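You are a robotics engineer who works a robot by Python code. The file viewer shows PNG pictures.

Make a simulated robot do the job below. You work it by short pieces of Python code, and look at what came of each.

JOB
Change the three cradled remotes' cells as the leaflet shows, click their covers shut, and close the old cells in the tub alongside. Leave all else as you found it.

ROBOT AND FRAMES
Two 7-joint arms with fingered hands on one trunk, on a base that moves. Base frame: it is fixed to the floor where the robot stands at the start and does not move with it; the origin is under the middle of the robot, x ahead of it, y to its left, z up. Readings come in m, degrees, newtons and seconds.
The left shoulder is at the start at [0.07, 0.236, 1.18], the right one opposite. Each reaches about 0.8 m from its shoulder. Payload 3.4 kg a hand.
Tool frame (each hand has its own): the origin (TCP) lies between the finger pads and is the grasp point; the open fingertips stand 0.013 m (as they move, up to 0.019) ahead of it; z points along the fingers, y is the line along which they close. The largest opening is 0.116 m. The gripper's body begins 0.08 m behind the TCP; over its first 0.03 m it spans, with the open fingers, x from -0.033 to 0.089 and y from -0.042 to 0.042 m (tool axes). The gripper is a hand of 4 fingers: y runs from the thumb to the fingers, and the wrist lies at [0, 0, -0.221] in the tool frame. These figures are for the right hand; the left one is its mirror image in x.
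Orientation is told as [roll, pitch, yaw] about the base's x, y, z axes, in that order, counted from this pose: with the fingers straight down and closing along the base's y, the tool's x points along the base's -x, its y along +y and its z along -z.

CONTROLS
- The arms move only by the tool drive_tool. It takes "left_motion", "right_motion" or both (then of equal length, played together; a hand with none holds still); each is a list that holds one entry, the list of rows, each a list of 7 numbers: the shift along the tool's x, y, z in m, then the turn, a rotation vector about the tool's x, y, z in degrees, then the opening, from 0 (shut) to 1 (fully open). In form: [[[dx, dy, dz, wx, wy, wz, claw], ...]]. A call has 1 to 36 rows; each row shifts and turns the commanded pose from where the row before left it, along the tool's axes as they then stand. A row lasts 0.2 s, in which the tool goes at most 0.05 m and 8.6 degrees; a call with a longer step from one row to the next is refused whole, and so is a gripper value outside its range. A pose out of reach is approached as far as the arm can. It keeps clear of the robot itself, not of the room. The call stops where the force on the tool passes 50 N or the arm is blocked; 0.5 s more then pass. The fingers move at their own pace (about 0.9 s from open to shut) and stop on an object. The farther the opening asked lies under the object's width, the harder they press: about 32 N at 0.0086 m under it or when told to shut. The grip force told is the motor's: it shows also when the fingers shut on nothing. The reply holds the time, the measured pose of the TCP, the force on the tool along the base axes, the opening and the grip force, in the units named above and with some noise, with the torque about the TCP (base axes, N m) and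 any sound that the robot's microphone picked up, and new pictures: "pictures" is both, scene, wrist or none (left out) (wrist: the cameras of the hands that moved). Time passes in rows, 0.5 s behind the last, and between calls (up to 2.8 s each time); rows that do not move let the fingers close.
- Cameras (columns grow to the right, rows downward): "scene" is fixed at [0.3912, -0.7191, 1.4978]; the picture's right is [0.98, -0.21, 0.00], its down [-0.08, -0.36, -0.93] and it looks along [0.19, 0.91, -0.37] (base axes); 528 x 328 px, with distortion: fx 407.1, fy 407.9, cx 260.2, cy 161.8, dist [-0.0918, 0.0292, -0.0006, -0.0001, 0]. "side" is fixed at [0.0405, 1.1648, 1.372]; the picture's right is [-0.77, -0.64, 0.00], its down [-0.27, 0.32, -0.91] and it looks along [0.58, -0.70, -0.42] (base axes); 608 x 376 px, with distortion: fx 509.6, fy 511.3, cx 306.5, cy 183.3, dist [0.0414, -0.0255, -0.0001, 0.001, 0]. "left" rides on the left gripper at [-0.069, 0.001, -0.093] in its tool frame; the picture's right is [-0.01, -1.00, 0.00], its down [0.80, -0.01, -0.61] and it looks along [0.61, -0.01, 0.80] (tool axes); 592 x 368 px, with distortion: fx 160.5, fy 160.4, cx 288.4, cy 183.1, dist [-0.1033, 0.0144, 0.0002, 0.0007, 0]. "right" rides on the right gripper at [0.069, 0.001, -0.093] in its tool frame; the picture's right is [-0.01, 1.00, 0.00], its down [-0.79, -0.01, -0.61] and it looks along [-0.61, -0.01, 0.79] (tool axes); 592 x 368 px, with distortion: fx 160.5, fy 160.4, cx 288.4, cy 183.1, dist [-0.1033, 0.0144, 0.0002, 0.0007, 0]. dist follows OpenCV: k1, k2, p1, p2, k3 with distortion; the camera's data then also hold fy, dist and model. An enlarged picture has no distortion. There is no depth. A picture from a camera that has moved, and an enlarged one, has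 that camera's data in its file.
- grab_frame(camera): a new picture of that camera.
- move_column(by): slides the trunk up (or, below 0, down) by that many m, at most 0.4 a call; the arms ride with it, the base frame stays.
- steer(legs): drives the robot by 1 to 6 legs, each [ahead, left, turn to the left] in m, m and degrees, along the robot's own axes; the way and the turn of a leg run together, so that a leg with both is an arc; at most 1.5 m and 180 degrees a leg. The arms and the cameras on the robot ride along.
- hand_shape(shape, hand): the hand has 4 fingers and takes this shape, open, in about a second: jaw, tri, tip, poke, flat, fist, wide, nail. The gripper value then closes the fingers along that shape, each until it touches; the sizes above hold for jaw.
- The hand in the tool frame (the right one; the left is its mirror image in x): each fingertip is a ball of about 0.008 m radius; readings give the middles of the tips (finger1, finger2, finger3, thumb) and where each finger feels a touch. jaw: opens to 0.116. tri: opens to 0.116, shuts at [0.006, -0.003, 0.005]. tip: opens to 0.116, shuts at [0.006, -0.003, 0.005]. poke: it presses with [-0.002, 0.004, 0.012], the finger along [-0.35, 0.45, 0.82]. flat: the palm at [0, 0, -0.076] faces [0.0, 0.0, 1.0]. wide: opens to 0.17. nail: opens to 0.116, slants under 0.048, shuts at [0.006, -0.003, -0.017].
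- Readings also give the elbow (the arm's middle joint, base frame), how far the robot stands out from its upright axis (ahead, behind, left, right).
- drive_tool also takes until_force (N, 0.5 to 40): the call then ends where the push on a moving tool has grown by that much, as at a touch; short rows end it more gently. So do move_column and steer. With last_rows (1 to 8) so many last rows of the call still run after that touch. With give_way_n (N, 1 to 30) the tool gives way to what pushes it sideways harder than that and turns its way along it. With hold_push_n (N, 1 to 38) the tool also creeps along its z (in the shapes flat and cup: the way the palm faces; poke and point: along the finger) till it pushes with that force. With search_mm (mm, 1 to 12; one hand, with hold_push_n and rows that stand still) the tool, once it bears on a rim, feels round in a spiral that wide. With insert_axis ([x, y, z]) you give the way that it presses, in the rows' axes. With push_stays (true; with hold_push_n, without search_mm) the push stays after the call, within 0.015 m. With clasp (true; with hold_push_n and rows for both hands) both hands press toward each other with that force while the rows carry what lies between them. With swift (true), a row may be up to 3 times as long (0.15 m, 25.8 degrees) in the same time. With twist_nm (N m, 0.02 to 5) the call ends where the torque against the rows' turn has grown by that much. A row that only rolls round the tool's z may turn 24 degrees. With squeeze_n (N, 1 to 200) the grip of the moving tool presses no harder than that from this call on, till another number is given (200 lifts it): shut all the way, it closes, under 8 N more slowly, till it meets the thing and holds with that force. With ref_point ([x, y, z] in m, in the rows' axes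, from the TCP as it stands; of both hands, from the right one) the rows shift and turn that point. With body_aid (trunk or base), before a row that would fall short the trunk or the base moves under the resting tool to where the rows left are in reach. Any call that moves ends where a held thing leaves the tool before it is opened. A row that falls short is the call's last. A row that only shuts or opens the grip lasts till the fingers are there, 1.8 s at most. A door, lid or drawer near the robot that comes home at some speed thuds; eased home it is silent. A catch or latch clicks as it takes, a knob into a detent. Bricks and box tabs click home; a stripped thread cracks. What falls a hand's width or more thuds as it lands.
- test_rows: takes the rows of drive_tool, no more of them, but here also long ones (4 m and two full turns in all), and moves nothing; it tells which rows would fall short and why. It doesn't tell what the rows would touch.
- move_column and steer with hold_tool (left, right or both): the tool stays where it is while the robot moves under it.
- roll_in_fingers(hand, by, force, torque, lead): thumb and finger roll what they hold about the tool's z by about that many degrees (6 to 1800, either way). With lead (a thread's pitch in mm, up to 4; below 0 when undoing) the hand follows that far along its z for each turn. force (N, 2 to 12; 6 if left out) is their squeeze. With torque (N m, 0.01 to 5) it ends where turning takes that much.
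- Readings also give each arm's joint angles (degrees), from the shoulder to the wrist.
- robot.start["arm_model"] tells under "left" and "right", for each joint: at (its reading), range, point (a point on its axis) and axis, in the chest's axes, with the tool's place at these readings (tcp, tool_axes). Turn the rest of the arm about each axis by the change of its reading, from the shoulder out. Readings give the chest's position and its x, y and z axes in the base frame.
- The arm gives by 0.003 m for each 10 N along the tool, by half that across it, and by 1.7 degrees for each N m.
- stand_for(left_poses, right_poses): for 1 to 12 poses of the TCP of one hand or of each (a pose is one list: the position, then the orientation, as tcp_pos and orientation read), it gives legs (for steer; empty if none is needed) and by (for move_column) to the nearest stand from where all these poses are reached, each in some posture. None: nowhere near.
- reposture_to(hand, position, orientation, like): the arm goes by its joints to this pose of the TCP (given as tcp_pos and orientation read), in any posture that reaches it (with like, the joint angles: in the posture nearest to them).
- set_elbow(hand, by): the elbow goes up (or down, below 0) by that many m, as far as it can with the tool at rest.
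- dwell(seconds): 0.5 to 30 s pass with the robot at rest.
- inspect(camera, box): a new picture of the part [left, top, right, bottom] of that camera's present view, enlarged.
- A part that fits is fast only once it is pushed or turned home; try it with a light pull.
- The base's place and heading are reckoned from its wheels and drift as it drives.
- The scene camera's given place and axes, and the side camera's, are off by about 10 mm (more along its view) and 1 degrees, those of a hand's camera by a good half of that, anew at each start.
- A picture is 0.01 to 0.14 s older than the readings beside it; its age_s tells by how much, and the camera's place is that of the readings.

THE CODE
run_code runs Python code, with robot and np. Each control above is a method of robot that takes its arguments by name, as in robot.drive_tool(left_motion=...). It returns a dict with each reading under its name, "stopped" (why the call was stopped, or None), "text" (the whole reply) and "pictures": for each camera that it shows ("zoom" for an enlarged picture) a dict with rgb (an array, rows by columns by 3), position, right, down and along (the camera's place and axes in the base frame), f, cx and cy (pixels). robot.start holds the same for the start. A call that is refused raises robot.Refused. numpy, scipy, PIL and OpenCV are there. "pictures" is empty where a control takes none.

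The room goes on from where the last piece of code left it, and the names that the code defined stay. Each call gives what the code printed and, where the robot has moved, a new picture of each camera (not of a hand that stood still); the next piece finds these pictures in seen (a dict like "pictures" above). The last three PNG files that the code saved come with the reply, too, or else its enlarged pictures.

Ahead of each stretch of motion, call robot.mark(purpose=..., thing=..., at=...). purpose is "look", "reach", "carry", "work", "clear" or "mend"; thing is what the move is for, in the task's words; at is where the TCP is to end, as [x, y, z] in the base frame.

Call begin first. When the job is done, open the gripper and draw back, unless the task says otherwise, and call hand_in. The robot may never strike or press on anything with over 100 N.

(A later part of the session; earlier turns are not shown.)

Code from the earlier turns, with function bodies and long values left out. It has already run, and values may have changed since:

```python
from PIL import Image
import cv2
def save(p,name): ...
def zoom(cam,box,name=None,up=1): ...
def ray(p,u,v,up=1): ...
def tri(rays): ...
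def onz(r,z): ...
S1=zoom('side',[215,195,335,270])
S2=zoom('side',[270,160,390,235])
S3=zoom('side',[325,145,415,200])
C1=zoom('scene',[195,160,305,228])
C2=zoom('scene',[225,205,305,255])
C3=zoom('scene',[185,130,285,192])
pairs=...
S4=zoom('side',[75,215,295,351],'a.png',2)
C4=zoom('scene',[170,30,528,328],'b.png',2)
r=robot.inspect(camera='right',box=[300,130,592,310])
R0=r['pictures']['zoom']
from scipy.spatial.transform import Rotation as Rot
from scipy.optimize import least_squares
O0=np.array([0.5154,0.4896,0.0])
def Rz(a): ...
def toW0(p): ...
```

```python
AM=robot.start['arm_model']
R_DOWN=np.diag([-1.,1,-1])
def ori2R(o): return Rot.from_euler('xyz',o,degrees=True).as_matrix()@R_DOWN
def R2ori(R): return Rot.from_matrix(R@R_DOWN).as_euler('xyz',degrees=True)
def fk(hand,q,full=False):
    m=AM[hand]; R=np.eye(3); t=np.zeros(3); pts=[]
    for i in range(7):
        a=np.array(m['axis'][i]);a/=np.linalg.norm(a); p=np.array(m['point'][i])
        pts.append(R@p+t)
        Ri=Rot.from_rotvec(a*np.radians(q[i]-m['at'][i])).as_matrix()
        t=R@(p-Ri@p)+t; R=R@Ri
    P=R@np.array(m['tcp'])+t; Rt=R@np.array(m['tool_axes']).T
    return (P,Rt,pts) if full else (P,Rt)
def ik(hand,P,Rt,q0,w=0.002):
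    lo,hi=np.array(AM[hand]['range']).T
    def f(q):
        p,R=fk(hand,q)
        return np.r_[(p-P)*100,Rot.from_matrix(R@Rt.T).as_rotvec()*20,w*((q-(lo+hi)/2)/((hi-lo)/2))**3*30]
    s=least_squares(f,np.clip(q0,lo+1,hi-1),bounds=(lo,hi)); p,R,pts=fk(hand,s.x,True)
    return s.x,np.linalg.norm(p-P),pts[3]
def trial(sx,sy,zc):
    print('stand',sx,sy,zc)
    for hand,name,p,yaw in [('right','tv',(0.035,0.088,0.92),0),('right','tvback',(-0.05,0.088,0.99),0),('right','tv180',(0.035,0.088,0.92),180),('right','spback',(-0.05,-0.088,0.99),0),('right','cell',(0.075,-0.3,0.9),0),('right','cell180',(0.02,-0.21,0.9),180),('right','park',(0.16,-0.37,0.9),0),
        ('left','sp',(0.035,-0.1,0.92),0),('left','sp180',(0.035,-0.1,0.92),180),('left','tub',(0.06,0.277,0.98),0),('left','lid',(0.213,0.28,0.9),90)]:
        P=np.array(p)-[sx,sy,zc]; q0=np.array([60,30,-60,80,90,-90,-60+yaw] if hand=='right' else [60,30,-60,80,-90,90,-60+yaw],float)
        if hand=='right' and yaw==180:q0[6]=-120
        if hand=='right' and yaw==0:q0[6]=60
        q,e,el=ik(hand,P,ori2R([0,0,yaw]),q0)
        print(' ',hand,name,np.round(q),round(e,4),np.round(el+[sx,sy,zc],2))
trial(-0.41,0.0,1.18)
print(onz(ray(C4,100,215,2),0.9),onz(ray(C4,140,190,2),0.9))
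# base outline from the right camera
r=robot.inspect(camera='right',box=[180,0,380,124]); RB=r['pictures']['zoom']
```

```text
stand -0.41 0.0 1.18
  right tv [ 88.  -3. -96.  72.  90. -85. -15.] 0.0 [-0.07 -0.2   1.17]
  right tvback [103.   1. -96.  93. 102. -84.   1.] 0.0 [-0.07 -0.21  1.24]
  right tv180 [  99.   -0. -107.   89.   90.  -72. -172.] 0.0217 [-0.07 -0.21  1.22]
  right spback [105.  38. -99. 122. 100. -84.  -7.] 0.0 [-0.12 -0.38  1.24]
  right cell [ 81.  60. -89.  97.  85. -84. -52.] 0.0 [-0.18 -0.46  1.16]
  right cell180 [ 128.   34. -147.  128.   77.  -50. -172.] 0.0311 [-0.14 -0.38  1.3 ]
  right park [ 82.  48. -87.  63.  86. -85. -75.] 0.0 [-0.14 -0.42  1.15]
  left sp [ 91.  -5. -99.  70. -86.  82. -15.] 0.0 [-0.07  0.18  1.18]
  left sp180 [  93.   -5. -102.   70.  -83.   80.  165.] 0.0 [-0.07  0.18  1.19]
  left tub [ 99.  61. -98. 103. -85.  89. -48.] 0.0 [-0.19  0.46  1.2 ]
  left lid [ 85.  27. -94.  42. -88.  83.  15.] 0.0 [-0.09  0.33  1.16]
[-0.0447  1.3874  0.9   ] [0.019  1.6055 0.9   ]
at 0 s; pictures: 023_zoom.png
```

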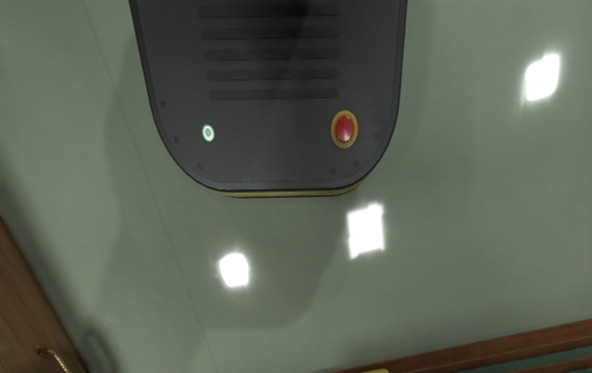

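```python
for z in (0.1,0.2,0.25): print(z,onz(ray(RB,280,197),z),onz(ray(RB,150,100),z),onz(ray(RB,400,100),z))
ST={'last':robot.start}
def pose(hand,r=None):
    r=r or ST['last']; return np.array(r[hand+'_tcp_pos'],float),ori2R(r[hand+'_orientation'])
def show(r,hands=('left','right')):
    print('t',r['time'],'stopped',r['stopped'])
    for h in hands:
        if h+'_tcp_pos' in r:
            print(' ',h,'W',toW(r[h+'_tcp_pos']),'ori',oriW(ori2R(r[h+'_orientation'])).round(1),'F',FW(r[h+'_force']).round(1),'T',FW(r[h+'_torque']).round(2),'w',r[h+'_grip_width'],'g',r[h+'_grasp_force'],'q',r[h+'_joint angles'])
    for l in r['text'].split('\n'):
        k=l.split(':')[0]
        if not any(k.endswith(s) for s in ('time','_tcp_pos','_orientation','_force','_torque','_grip_width','_shape','_fingertips','_joint angles','_elbow','(down, up)','heading','stands out','chest position','chest axes')): print('  >',l)
WF={'o':O0.copy(),'a':11.1}
def toW(p): return Rz(WF['a']).T@(np.array(p,float)-WF['o'])
def frW(p): return Rz(WF['a'])@np.array(p,float)+WF['o']
def FW(f): return Rz(WF['a']).T@np.array(f,float)
def oriW(R): return R2ori(Rz(WF['a']).T@R)
def RW(o): 
    if np.isscalar(o): o=[0,0,o]
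    return Rz(WF['a'])@ori2R(o)
def rows_from(P0,R0,Ps,Rs,claws):
    rows=[];P,R=P0,R0
    for p,r_,c in zip(Ps,Rs,claws):
        rows.append([*map(float,R.T@(p-P)),*map(float,Rot.from_matrix(R.T@r_).as_rotvec(degrees=True)),float(np.clip(c,0,1))]);P,R=p,r_
    return rows
def smooth_path(pts,rad=0.03,n=400):
    # polyline with rounded corners; pts: array N x D (first 3 = position); returns dense samples
    pts=[np.array(p,float) for p in pts]; out=[pts[0]]
    for i in range(1,len(pts)-1):
        a,b,c=pts[i-1],pts[i],pts[i+1]
        la=np.linalg.norm((b-a)[:3])+1e-9;lc=np.linalg.norm((c-b)[:3])+1e-9
        r_=min(rad,la*0.5,lc*0.5); p0=b+(a-b)*r_/la;p2=b+(c-b)*r_/lc
        out+=list(np.linspace(out[-1],p0,40)[1:])
        for t in np.linspace(0,1,30)[1:]: out.append((1-t)**2*p0+2*t*(1-t)*b+t*t*p2)
    out+=list(np.linspace(out[-1],pts[-1],40)[1:])
    return np.array(out)
def plan(hand,wps,c0,v=0.035,w=8.0,rad=0.03,n=None,start=None):
    # wps: list of (posW, oriW(yaw or rpy), claw)
    P0,R0=start or pose(hand); o0=oriW(R0)
    def oo(o): return np.array([0,0,o],float) if np.isscalar(o) else np.array(o,float)
    y1=YAW.get(hand,0); o0[2]+=360*np.round((y1-o0[2])/360)
    pts=[np.r_[toW(P0),o0,c0]]+[np.r_[p,oo(o),c] for p,o,c in wps]
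    D=smooth_path(pts,rad)
    ds=np.maximum(np.linalg.norm(np.diff(D[:,:3],axis=0),axis=1)/v,np.linalg.norm(np.diff(D[:,3:6],axis=0),axis=1)/w)+1e-9
    s=np.r_[0,np.cumsum(ds)]; L=s[-1]
    N=n or max(1,int(np.ceil(L+(1.4 if L>1.5 else 0))))
    wt=np.ones(N)
    if N>=4: wt[0]=0.55;wt[-1]=0.35;wt[-2]=0.75
    ss=np.cumsum(wt)/wt.sum()*L
    Q=np.array([np.interp(ss,s,D[:,j]) for j in range(7)]).T
    return rows_from(P0,R0,[frW(q[:3]) for q in Q],[RW(q[3:6]) for q in Q],Q[:,6]),Q
YAW={'left':0,'right':0}; CL={'left':1.0,'right':1.0}
def drive(**kw):
    r=robot.drive_tool(**kw); ST['last']={**ST['last'],**r}; 
    for h in ('left','right'):
        if h+'_motion' in kw: CL[h]=kw[h+'_motion'][0][-1][6]
        y=oriW(pose(h)[1])[2]; YAW[h]=y+360*np.round((YAW[h]-y)/360) if abs(((y-YAW[h]+180)%360)-180)<170 else YAW[h]
    return r
def go(hand,wps,extra=0,quiet=False,v=0.035,w=8.0,rad=0.03,n=None,**kw):
    rows,Q=plan(hand,wps,CL[hand],v,w,rad,n)
    rows+=[[0,0,0,0,0,0,rows[-1][6]]]*extra
    YAW[hand]=Q[-1,5]
    r=drive(**{hand+'_motion':[rows]},**kw)
    if not quiet: show(r,(hand,))
    return r
def mark(purpose,thing,atW): robot.mark(purpose=purpose,thing=thing,at=[float(x) for x in frW(atW)])
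# test the left arm's way in (base axes before the drive)
P0,R0=pose('left')
rows=rows_from(P0,R0,[np.array([0.33,0.36,1.075])],[R0],[1])
print(robot.test_rows(left_motion=[rows])['text'])
P0,R0=pose('right')
rows=rows_from(P0,R0,[np.array([0.34,-0.02,1.075])],[R0],[1])
print(robot.test_rows(right_motion=[rows])['text'])
print(frW([-0.41,0,0]))
```

```text
0.1 [ 0.2161 -0.0271  0.1   ] [ 0.066  -0.2755  0.1   ] [0.0703 0.2239 0.1   ]
0.2 [ 0.2213 -0.0184  0.2   ] [ 0.085 -0.244  0.2  ] [0.089  0.2096 0.2   ]
0.25 [ 0.2239 -0.014   0.25  ] [ 0.0945 -0.2282  0.25  ] [0.0983 0.2024 0.25  ]
every row is in reach
left fingertips at the last pose, as now bent (base frame): [[0.348, 0.425, 1.072], [0.31, 0.425, 1.072], [0.31, 0.293, 1.072], [0.348, 0.293, 1.072]]
every row is in reach
right fingertips at the last pose, as now bent (base frame): [[0.319, 0.046, 1.071], [0.357, 0.046, 1.071], [0.357, -0.086, 1.071], [0.319, -0.086, 1.071]]
[0.1131 0.4107 0.    ]
at 0 s; pictures: scene, side
```

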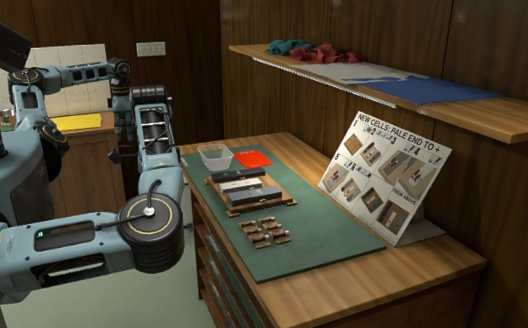

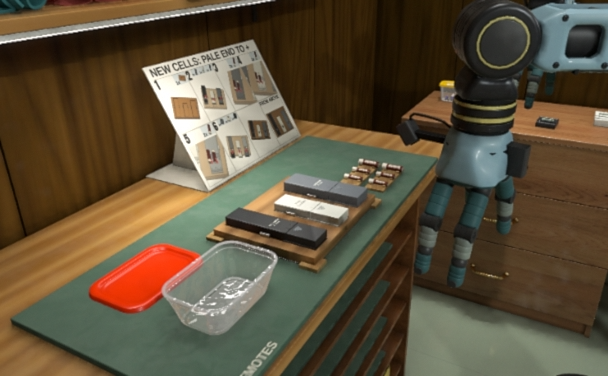

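```python
REF={}
for k,(cam,box) in {'s_tub':('side',[155,232,285,340]),'s_lid':('side',[82,235,212,320]),'c_tub':('scene',[185,135,280,180]),'s_all':('side',[0,0,608,376]),'c_all':('scene',[0,0,528,328])}.items(): REF[k]=zoom(cam,box)
WF0=dict(WF)
mark('reach','the cradled remotes',[-0.08,0.36,1.075])
P0,R0=pose('left'); T=np.array([0.33,0.36,1.075])
ss=np.cumsum([0.5,1,1,1,1,1,1,1,0.75,0.35]);ss/=ss[-1]
rows=rows_from(P0,R0,[P0+(T-P0)*s+np.array([0.03,0.012,0])*np.sin(np.pi*s) for s in ss],[R0]*len(ss),[1]*len(ss))
r=drive(left_motion=[rows]); show(r)
mark('reach','the cradled remotes',[-0.067,0.066,1.094])
# one arc: chord (0.113,0.411) with an 11.1 degree turn
a=np.radians(11.1); c=np.array([0.1136,0.410]); k=(a/2)/np.sin(a/2); leg=Rz(-5.55)[:2,:2]@c*k
r=robot.steer(legs=[[float(leg[0]),float(leg[1]),11.0]]); ST['last']={**ST['last'],**r}; print(r['text']); show(r)
```

```text
t 3.5 stopped None
  left W [-0.2073 -0.0908  1.0761] ori [  0.    0.  -11.1] F [-0.  -0.6 -0.2] T [ 0.02  0.01 -0.01] w 0.1163 g 0.1 q [26.0, 110.4, -9.6, 127.3, -64.8, 92.4, -58.5]
  right W [-0.2515 -0.3819  1.0946] ori [  0.    0.1 -11.1] F [0.  0.7 1. ] T [ 0.01 -0.03  0.02] w 0.1158 g 0.1 q [88.9, 0.0, -64.7, 96.6, 91.9, -115.3, 6.8]
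  > left joints allow a turn about the tool's z of: [110.0, -250.0]
time: 6.8
left_tcp_pos: [0.3588, 0.832, 1.0749]
left_orientation: [-0.2, 0.2, 11.8]
left_force: [-0.2, 0.4, 0.0]
left_torque: [-0.03, -0.01, -0.01]
left_grip_width: 0.1163
left_grasp_force: 0.1
left_shape: jaw
left_fingertips: [[-0.0191, 0.0652, 0.0058], [0.0186, 0.0661, 0.0049], [0.0186, -0.0663, 0.0055], [-0.019, -0.0654, 0.0045]]
left_joint angles: [25.9, 110.4, -9.6, 127.1, -64.8, 92.4, -58.6]
left_elbow: [0.0635, 0.9063, 1.2734]
right_tcp_pos: [0.4299, 0.548, 1.094]
right_orientation: [-0.2, 0.1, 11.8]
right_force: [-0.3, -1.2, -0.1]
right_torque: [-0.01, 0.03, -0.02]
right_grip_width: 0.1158
right_grasp_force: 0.0
right_shape: jaw
right_fingertips: [[0.019, 0.0659, 0.005], [-0.019, 0.0657, 0.0051], [-0.0196, -0.0662, 0.0051], [0.019, -0.0657, 0.0051]]
right_joint angles: [88.9, -0.1, -64.7, 96.5, 91.9, -115.3, 6.8]
right_elbow: [0.4885, 0.2753, 1.1862]
trunk travel left (down, up): [-0.687, 0.253]
robot x, y, heading: [0.1108, 0.4094, 11.8]
stands out: [0.426, 0.263, 0.572, 0.295]
chest position: [0.1111, 0.414, 1.1801]
chest axes: [[0.9789, 0.2045, -0.0022], [-0.2045, 0.9789, -0.0026], [0.0016, 0.0031, 1.0]]
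t 6.8 stopped None
  left W [-0.0878  0.3661  1.0749] ori [-0.2  0.2  0.7] F [-0.1  0.4  0. ] T [-0.03 -0.   -0.01] w 0.1163 g 0.1 q [25.9, 110.4, -9.6, 127.1, -64.8, 92.4, -58.6]
  right W [-0.0727  0.0738  1.094 ] ori [-0.2  0.1  0.7] F [-0.5 -1.1 -0.1] T [-0.    0.03 -0.02] w 0.1158 g 0.0 q [88.9, -0.1, -64.7, 96.5, 91.9, -115.3, 6.8]
at 7 s; pictures: scene, right, left, side, 029_zoom.png, 030_zoom.png, 031_zoom.png
```

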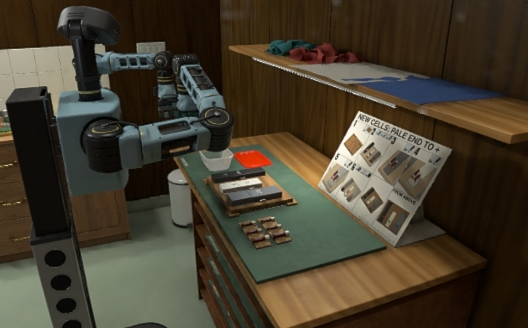

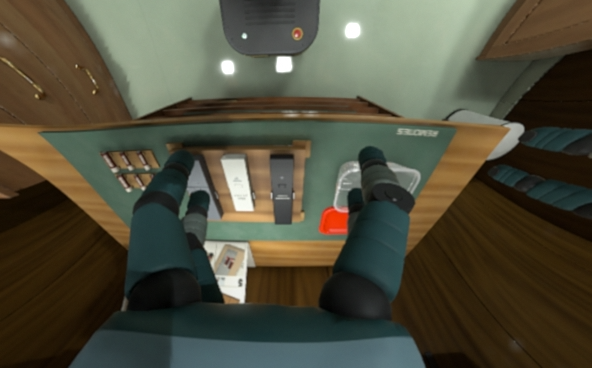

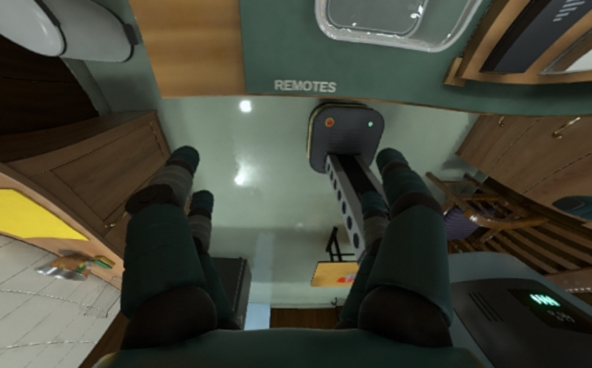

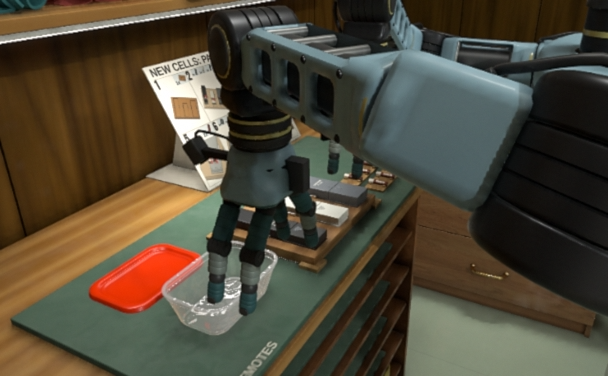

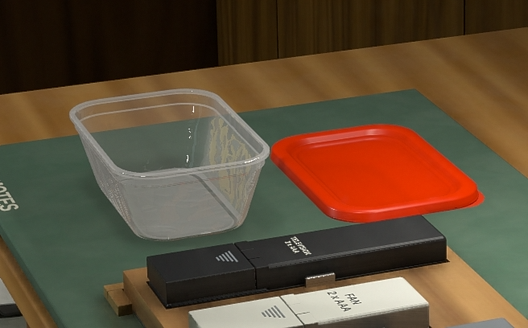

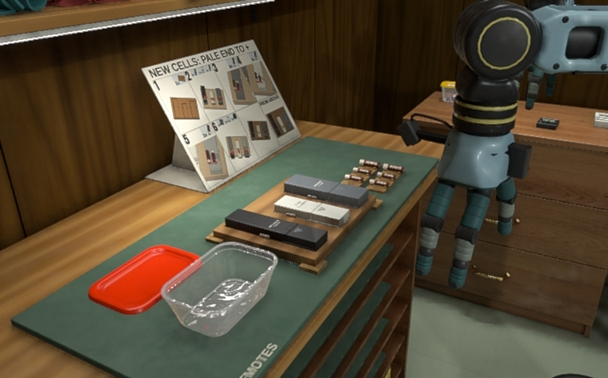

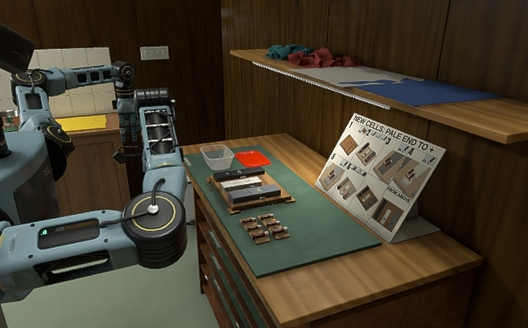

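```python
def snap(cam,box,name=None,up=2):
    r=robot.inspect(camera=cam,box=[int(b) for b in box]); p=dict(r['pictures']['zoom']); p['cam']=cam
    if cam in('left','right'): p['P'],p['R']=pose(cam)
    if name:
        im=Image.fromarray(p['rgb']); im.resize((int(im.width*up),int(im.height*up)),Image.LANCZOS).save(name)
    return p
print(robot.inspect(camera='right',box=[200,130,330,235]).keys())
A1=snap('right',[195,135,325,235],'a.png')
A2=snap('right',[145,135,245,225],'b.png')
A3=snap('right',[320,135,420,225],'c.png')
for p in (A1,A2,A3): print({k:v for k,v in p.items() if k!='rgb'}); print(p['R'].T@(p['position']-p['P']),p['R'].T@p['right'],p['R'].T@p['down'],p['R'].T@p['along'])
```

```text
dict_keys(['stopped', 'text', '3.39 times; it has an f, cx and cy of its own', 'pictures'])
{'position': array([0.362 , 0.535 , 1.1891]), 'right': array([-0.1947,  0.9809, -0.0043]), 'down': array([0.7805, 0.1576, 0.605 ]), 'along': array([ 0.5941,  0.1144, -0.7961]), 'f': 570.4, 'cx': 404.2, 'cy': 179.5, 'age_s': 0.031, 'cam': 'right', 'P': array([0.4299, 0.548 , 1.094 ]), 'R': array([[-0.9789, -0.2045, -0.001 ],
       [-0.2045,  0.9789, -0.0038],
       [ 0.0017, -0.0035, -1.    ]])}
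[ 0.0693  0.0008 -0.095 ] [-0.01    1.      0.0008] [-0.7952 -0.0075 -0.6064] [-0.6063 -0.0067  0.7951]
{'position': array([0.362 , 0.535 , 1.1891]), 'right': array([-0.1947,  0.9809, -0.0043]), 'down': array([0.7805, 0.1576, 0.605 ]), 'along': array([ 0.5941,  0.1144, -0.7961]), 'f': 601.6, 'cx': 675.8, 'cy': 199.9, 'age_s': 0.031, 'cam': 'right', 'P': array([0.4299, 0.548 , 1.094 ]), 'R': array([[-0.9789, -0.2045, -0.001 ],
       [-0.2045,  0.9789, -0.0038],
       [ 0.0017, -0.0035, -1.    ]])}
[ 0.0693  0.0008 -0.095 ] [-0.01    1.      0.0008] [-0.7952 -0.0075 -0.6064] [-0.6063 -0.0067  0.7951]
{'position': array([0.362 , 0.535 , 1.1891]), 'right': array([-0.1947,  0.9809, -0.0043]), 'down': array([0.7805, 0.1576, 0.605 ]), 'along': array([ 0.5941,  0.1144, -0.7961]), 'f': 612.2, 'cx': -37.3, 'cy': 199.7, 'age_s': 0.031, 'cam': 'right', 'P': array([0.4299, 0.548 , 1.094 ]), 'R': array([[-0.9789, -0.2045, -0.001 ],
       [-0.2045,  0.9789, -0.0038],
       [ 0.0017, -0.0035, -1.    ]])}
[ 0.0693  0.0008 -0.095 ] [-0.01    1.      0.0008] [-0.7952 -0.0075 -0.6064] [-0.6063 -0.0067  0.7951]
at 7 s; pictures: a.png, b.png, c.png
```

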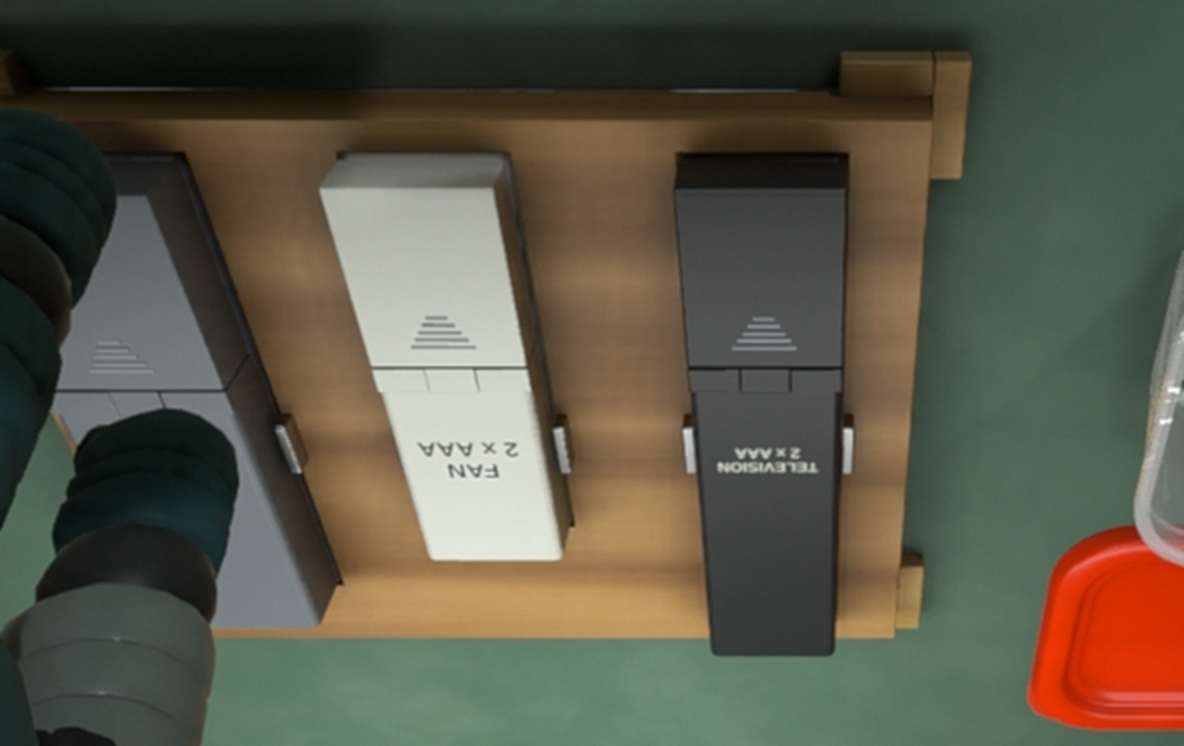

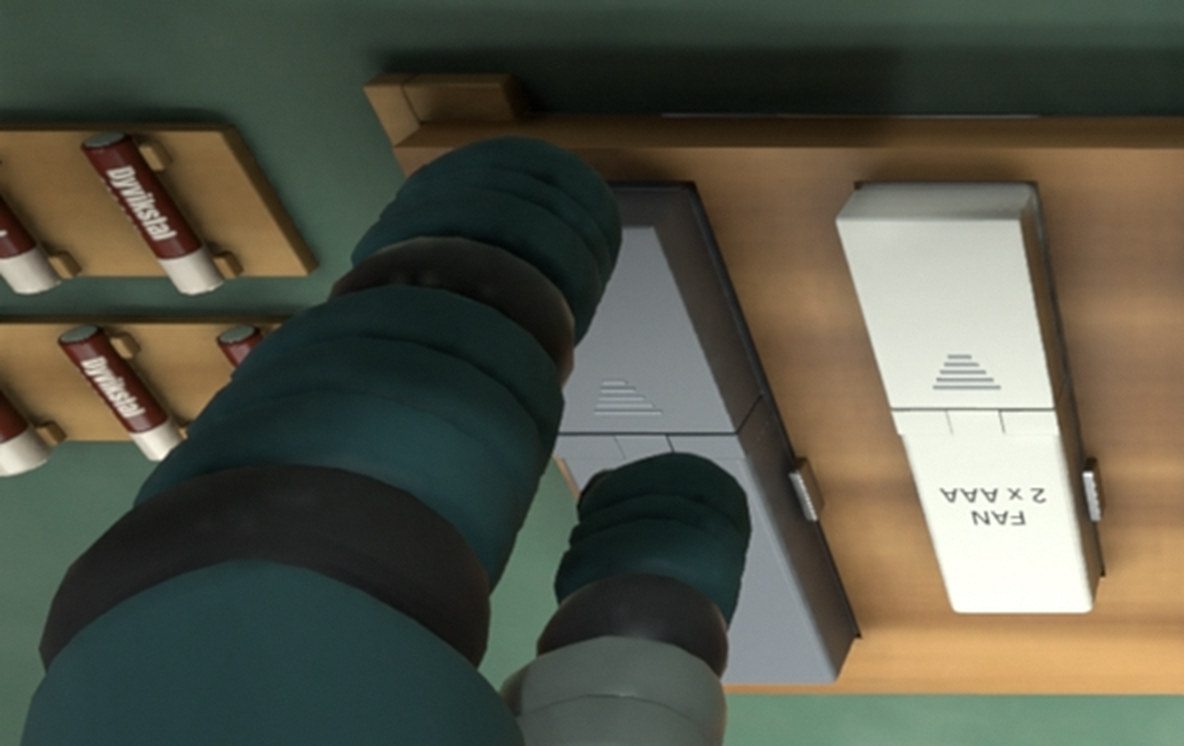

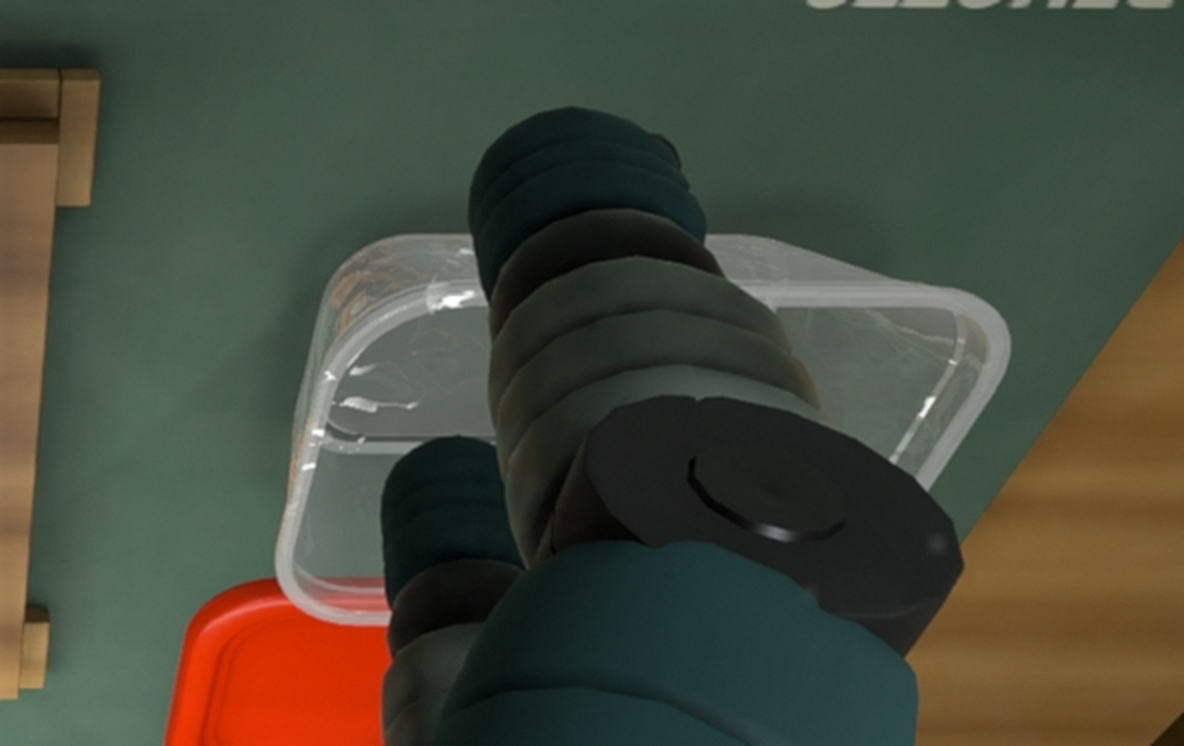

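```python
def proj(p,X):
    X=np.atleast_2d(X)-p['position']; z=X@p['along']
    return np.c_[p['cx']+p['f']*(X@p['right'])/z,p['cy']+p['f']*(X@p['down'])/z]
def ballsil(p,c,r=0.008):
    d=c-p['position'];L=np.linalg.norm(d);d/=L
    a=np.cross(d,[0,0,1.]);a/=np.linalg.norm(a);b=np.cross(d,a); t=np.linspace(0,2*np.pi,60)
    rr=r*np.sqrt(1-(r/L)**2); cc=c-d*r*r/L
    return proj(p,cc+rr*(np.outer(np.cos(t),a)+np.outer(np.sin(t),b)))
def overlay(p,name,lines=(),pts=(),up=2,gamma=1.0):
    im=cv2.resize(p['rgb'],None,fx=up,fy=up,interpolation=cv2.INTER_CUBIC)
    if gamma!=1: im=(255*(im/255.)**gamma).astype(np.uint8)
    im=np.ascontiguousarray(im)
    for L in lines: cv2.polylines(im,[np.round(((L+0.5)*up-0.5)*16).astype(np.int32)],False,(255,255,0),1,cv2.LINE_AA,4)
    for q in pts: 
        q=np.round((q+0.5)*up-0.5).astype(int); cv2.drawMarker(im,tuple(int(x) for x in q),(255,0,255),cv2.MARKER_CROSS,12,1)
    Image.fromarray(im).save(name)
for h in ('left','right'):
    p=robot.start['pictures'][h];P,R=pose(h,robot.start);print(R.T@(p['position']-P),R.T@p['right'],R.T@p['down'],R.T@p['along'])
    p=seen[h];P,R=pose(h);print(R.T@(p['position']-P),R.T@p['right'],R.T@p['down'],R.T@p['along'])
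tips=np.array(ST['last']['right_fingertips'])
X0={k:tri([ray(a[0],a[1],a[2],2),ray(b[0],b[1],b[2],2)])[0] for k,(a,b) in pairs.items()}
for p,n in ((A1,'a.png'),(A2,'b.png'),(A3,'c.png')):
    overlay(p,n,[ballsil(p,p['P']+p['R']@t) for t in tips],proj(p,np.array(list(X0.values()))),gamma=0.6)
```

```text
[-0.0703  0.0008 -0.094 ] [-0.0093 -1.     -0.0017] [ 0.794  -0.0064 -0.6078] [ 0.6078 -0.007   0.794 ]
[-0.0683 -0.0002 -0.0942] [-0.0088 -1.      0.0007] [ 0.7952 -0.0074 -0.6063] [ 0.6064 -0.0048  0.7952]
[ 0.0697  0.0012 -0.0943] [-0.0085  1.      0.0014] [-0.7937 -0.0059 -0.6083] [-0.6082 -0.0063  0.7937]
[ 0.0693  0.0008 -0.095 ] [-0.01    1.      0.0008] [-0.7952 -0.0075 -0.6064] [-0.6063 -0.0067  0.7951]
at 7 s; pictures: a.png, b.png, c.png
```

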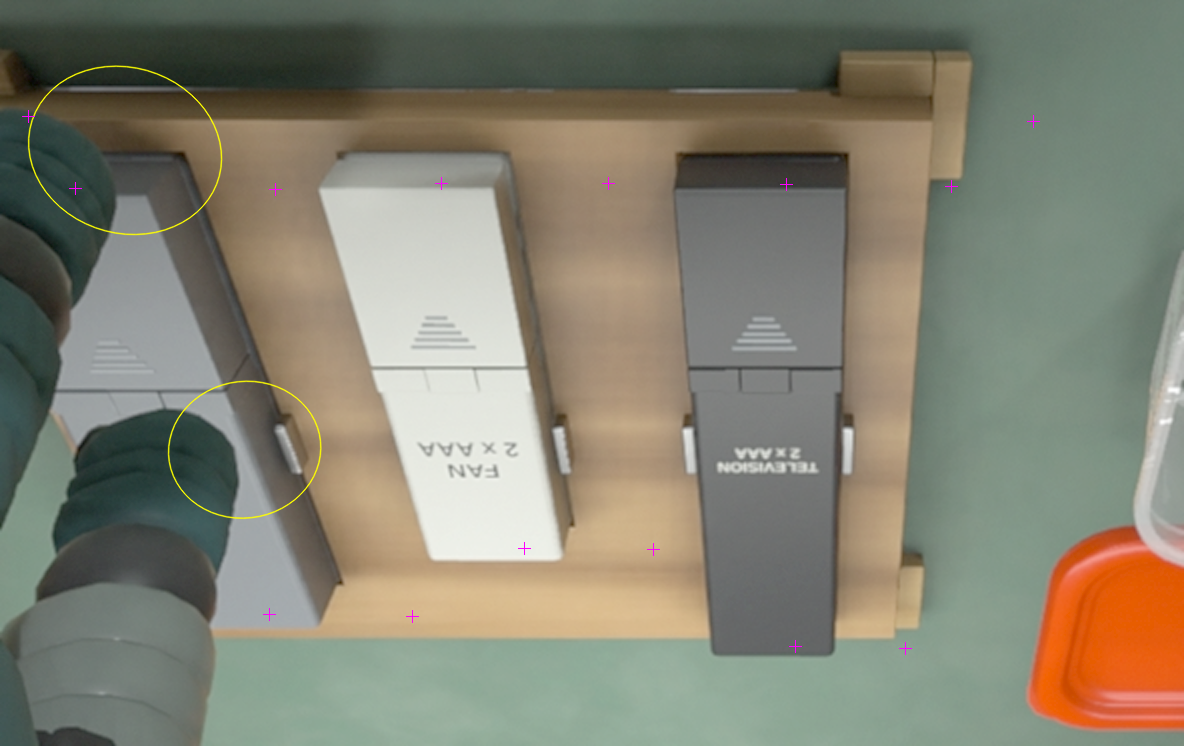

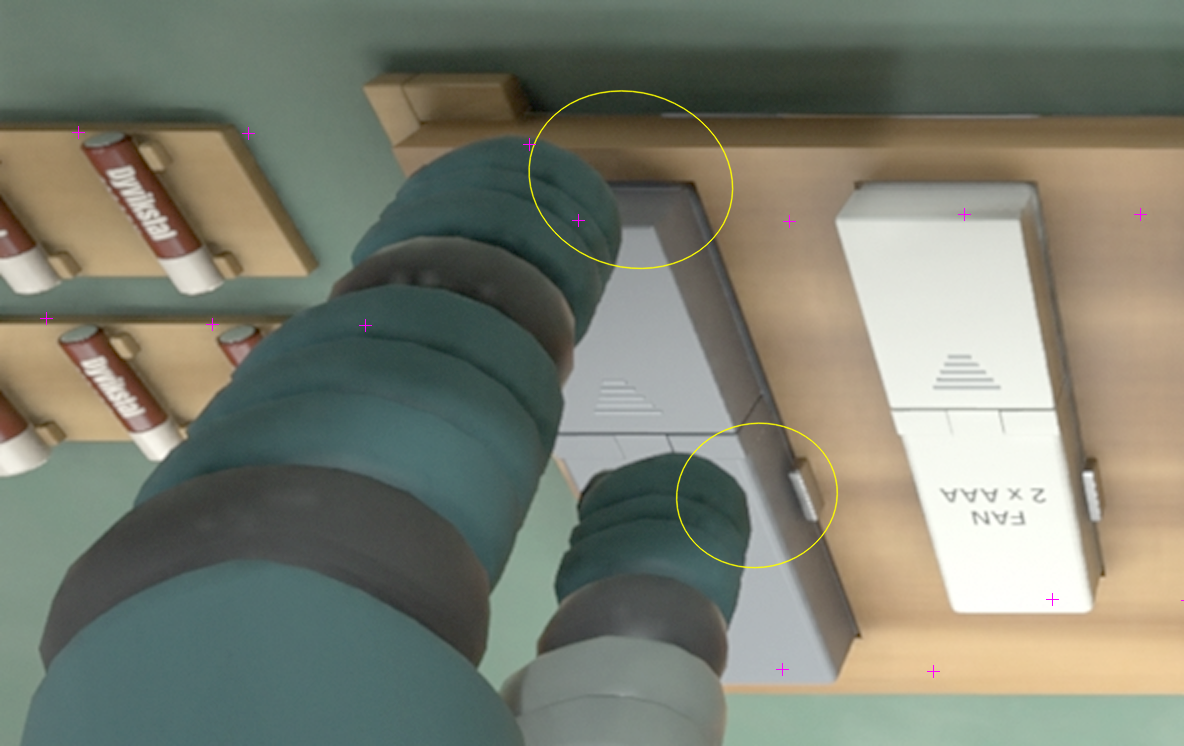

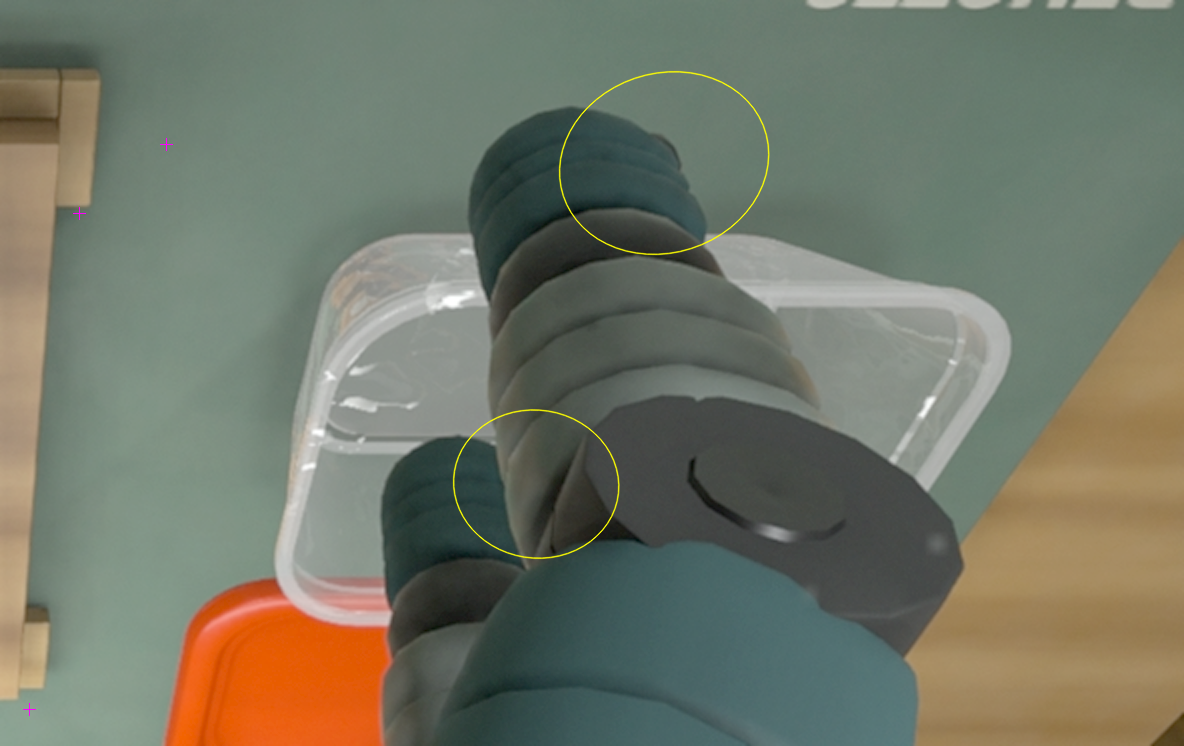

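```python
L=[]
for i in range(6):
    r=robot.dwell(seconds=0.5); g=robot.grab_frame(camera='right'); p=g['pictures']['right']
    print(r['time'],r['right_tcp_pos'],r['right_orientation'],p['position'],p['along'],p['right'],r['robot x, y, heading'],r['chest position'],r['right_joint angles'])
print(g['text']); print({k:v for k,v in p.items() if k!='rgb'})
```

```text
7.3 [0.43, 0.547, 1.0955] [-0.1, 0.1, 11.8] [0.3623 0.5334 1.1897] [ 0.5939  0.1186 -0.7958] [-0.196   0.9806 -0.0001] [0.1108, 0.4095, 11.8] [0.1112, 0.4132, 1.1807] [88.9, -0.1, -64.7, 96.5, 91.9, -115.3, 6.8]
7.8 [0.43, 0.5467, 1.0956] [-0.1, 0.1, 11.8] [0.3623 0.533  1.1898] [ 0.594   0.1188 -0.7957] [-0.1959  0.9806  0.0002] [0.1108, 0.4095, 11.8] [0.1112, 0.413, 1.1807] [88.9, 0.0, -64.7, 96.6, 91.9, -115.3, 6.8]
8.3 [0.43, 0.5467, 1.0956] [-0.1, 0.1, 11.8] [0.3622 0.5331 1.1898] [ 0.594   0.1189 -0.7957] [-0.1961  0.9806  0.0002] [0.1108, 0.4095, 11.8] [0.1112, 0.413, 1.1807] [88.9, 0.0, -64.7, 96.6, 91.9, -115.3, 6.8]
8.8 [0.43, 0.5467, 1.0956] [-0.1, 0.1, 11.8] [0.3622 0.5331 1.1898] [ 0.5939  0.1189 -0.7957] [-0.196   0.9806  0.0002] [0.1108, 0.4095, 11.8] [0.1112, 0.413, 1.1807] [88.9, 0.0, -64.7, 96.6, 91.9, -115.3, 6.8]
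9.3 [0.43, 0.5467, 1.0956] [-0.1, 0.1, 11.8] [0.3622 0.5331 1.1898] [ 0.594   0.1188 -0.7957] [-0.196   0.9806  0.0001] [0.1108, 0.4095, 11.8] [0.1112, 0.413, 1.1807] [88.9, 0.0, -64.7, 96.6, 91.9, -115.3, 6.8]
9.8 [0.43, 0.5468, 1.0956] [-0.1, 0.1, 11.8] [0.3622 0.5331 1.1898] [ 0.5939  0.1189 -0.7957] [-0.196   0.9806  0.0002] [0.1108, 0.4095, 11.8] [0.1112, 0.413, 1.1807] [88.9, 0.0, -64.7, 96.6, 91.9, -115.3, 6.8]
taken
{'position': array([0.3622, 0.5331, 1.1898]), 'right': array([-0.196 ,  0.9806,  0.0002]), 'down': array([0.7803, 0.1559, 0.6057]), 'along': array([ 0.5939,  0.1189, -0.7957]), 'f': 160.5, 'cx': 288.4, 'cy': 183.1, 'fy': 160.4, 'dist': array([-0.1033,  0.0144,  0.0002,  0.0007,  0.    ]), 'model': 'radial', 'age_s': 0.049}
at 10 s; pictures: scene, side
```

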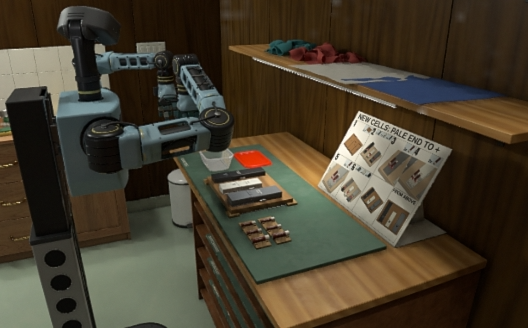

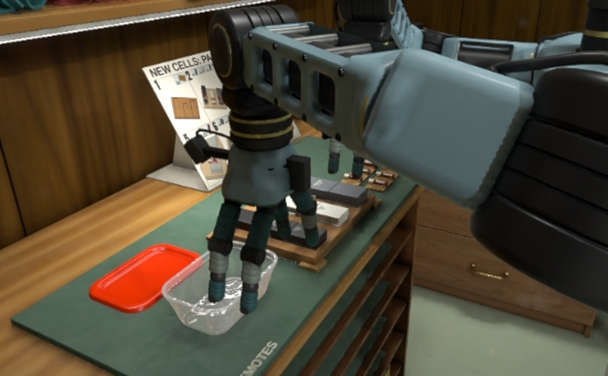

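```python
ST['last']={**ST['last'],**r}
NOM={}
for h in ('left','right'):
    p=robot.grab_frame(camera=h)['pictures'][h];P,R=pose(h)
    NOM[h]=(R.T@(p['position']-P),R.T@np.array([p['right'],p['down'],p['along']]).T); print(NOM[h])
def camR(p):
    M=np.array([p['right'],p['down'],p['along']],float).T; U,_,V=np.linalg.svd(M); return U@V
for h in NOM:
    U,_,V=np.linalg.svd(NOM[h][1]); NOM[h]=(NOM[h][0],U@V)
def snap(cam,box,name=None,up=2,gamma=0.75):
    r=robot.inspect(camera=cam,box=[int(b) for b in box]); p=dict(r['pictures']['zoom']); p['cam']=cam
    if cam in('left','right'):
        p['R']=camR(p)@NOM[cam][1].T; p['P']=p['position']-p['R']@NOM[cam][0]; p['tips']=np.array(ST['last'][cam+'_fingertips'])
    if name: overlay(p,name,up=up,gamma=gamma)
    return p
A1=snap('right',[205,140,315,228],'a.png')
A2=snap('right',[95,138,215,213],'b.png')
A3=snap('right',[315,138,425,238],'c.png')
```

```text
(array([-0.0697,  0.0026, -0.0943]), array([[-0.0094,  0.7961,  0.6051],
       [-1.    , -0.0066, -0.0069],
       [-0.0016, -0.6051,  0.7961]]))
(array([ 0.0693,  0.0003, -0.0941]), array([[-0.0087, -0.7946, -0.6071],
       [ 1.    , -0.008 , -0.0037],
       [-0.002 , -0.6071,  0.7946]]))
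at 10 s; pictures: a.png, b.png, c.png
```

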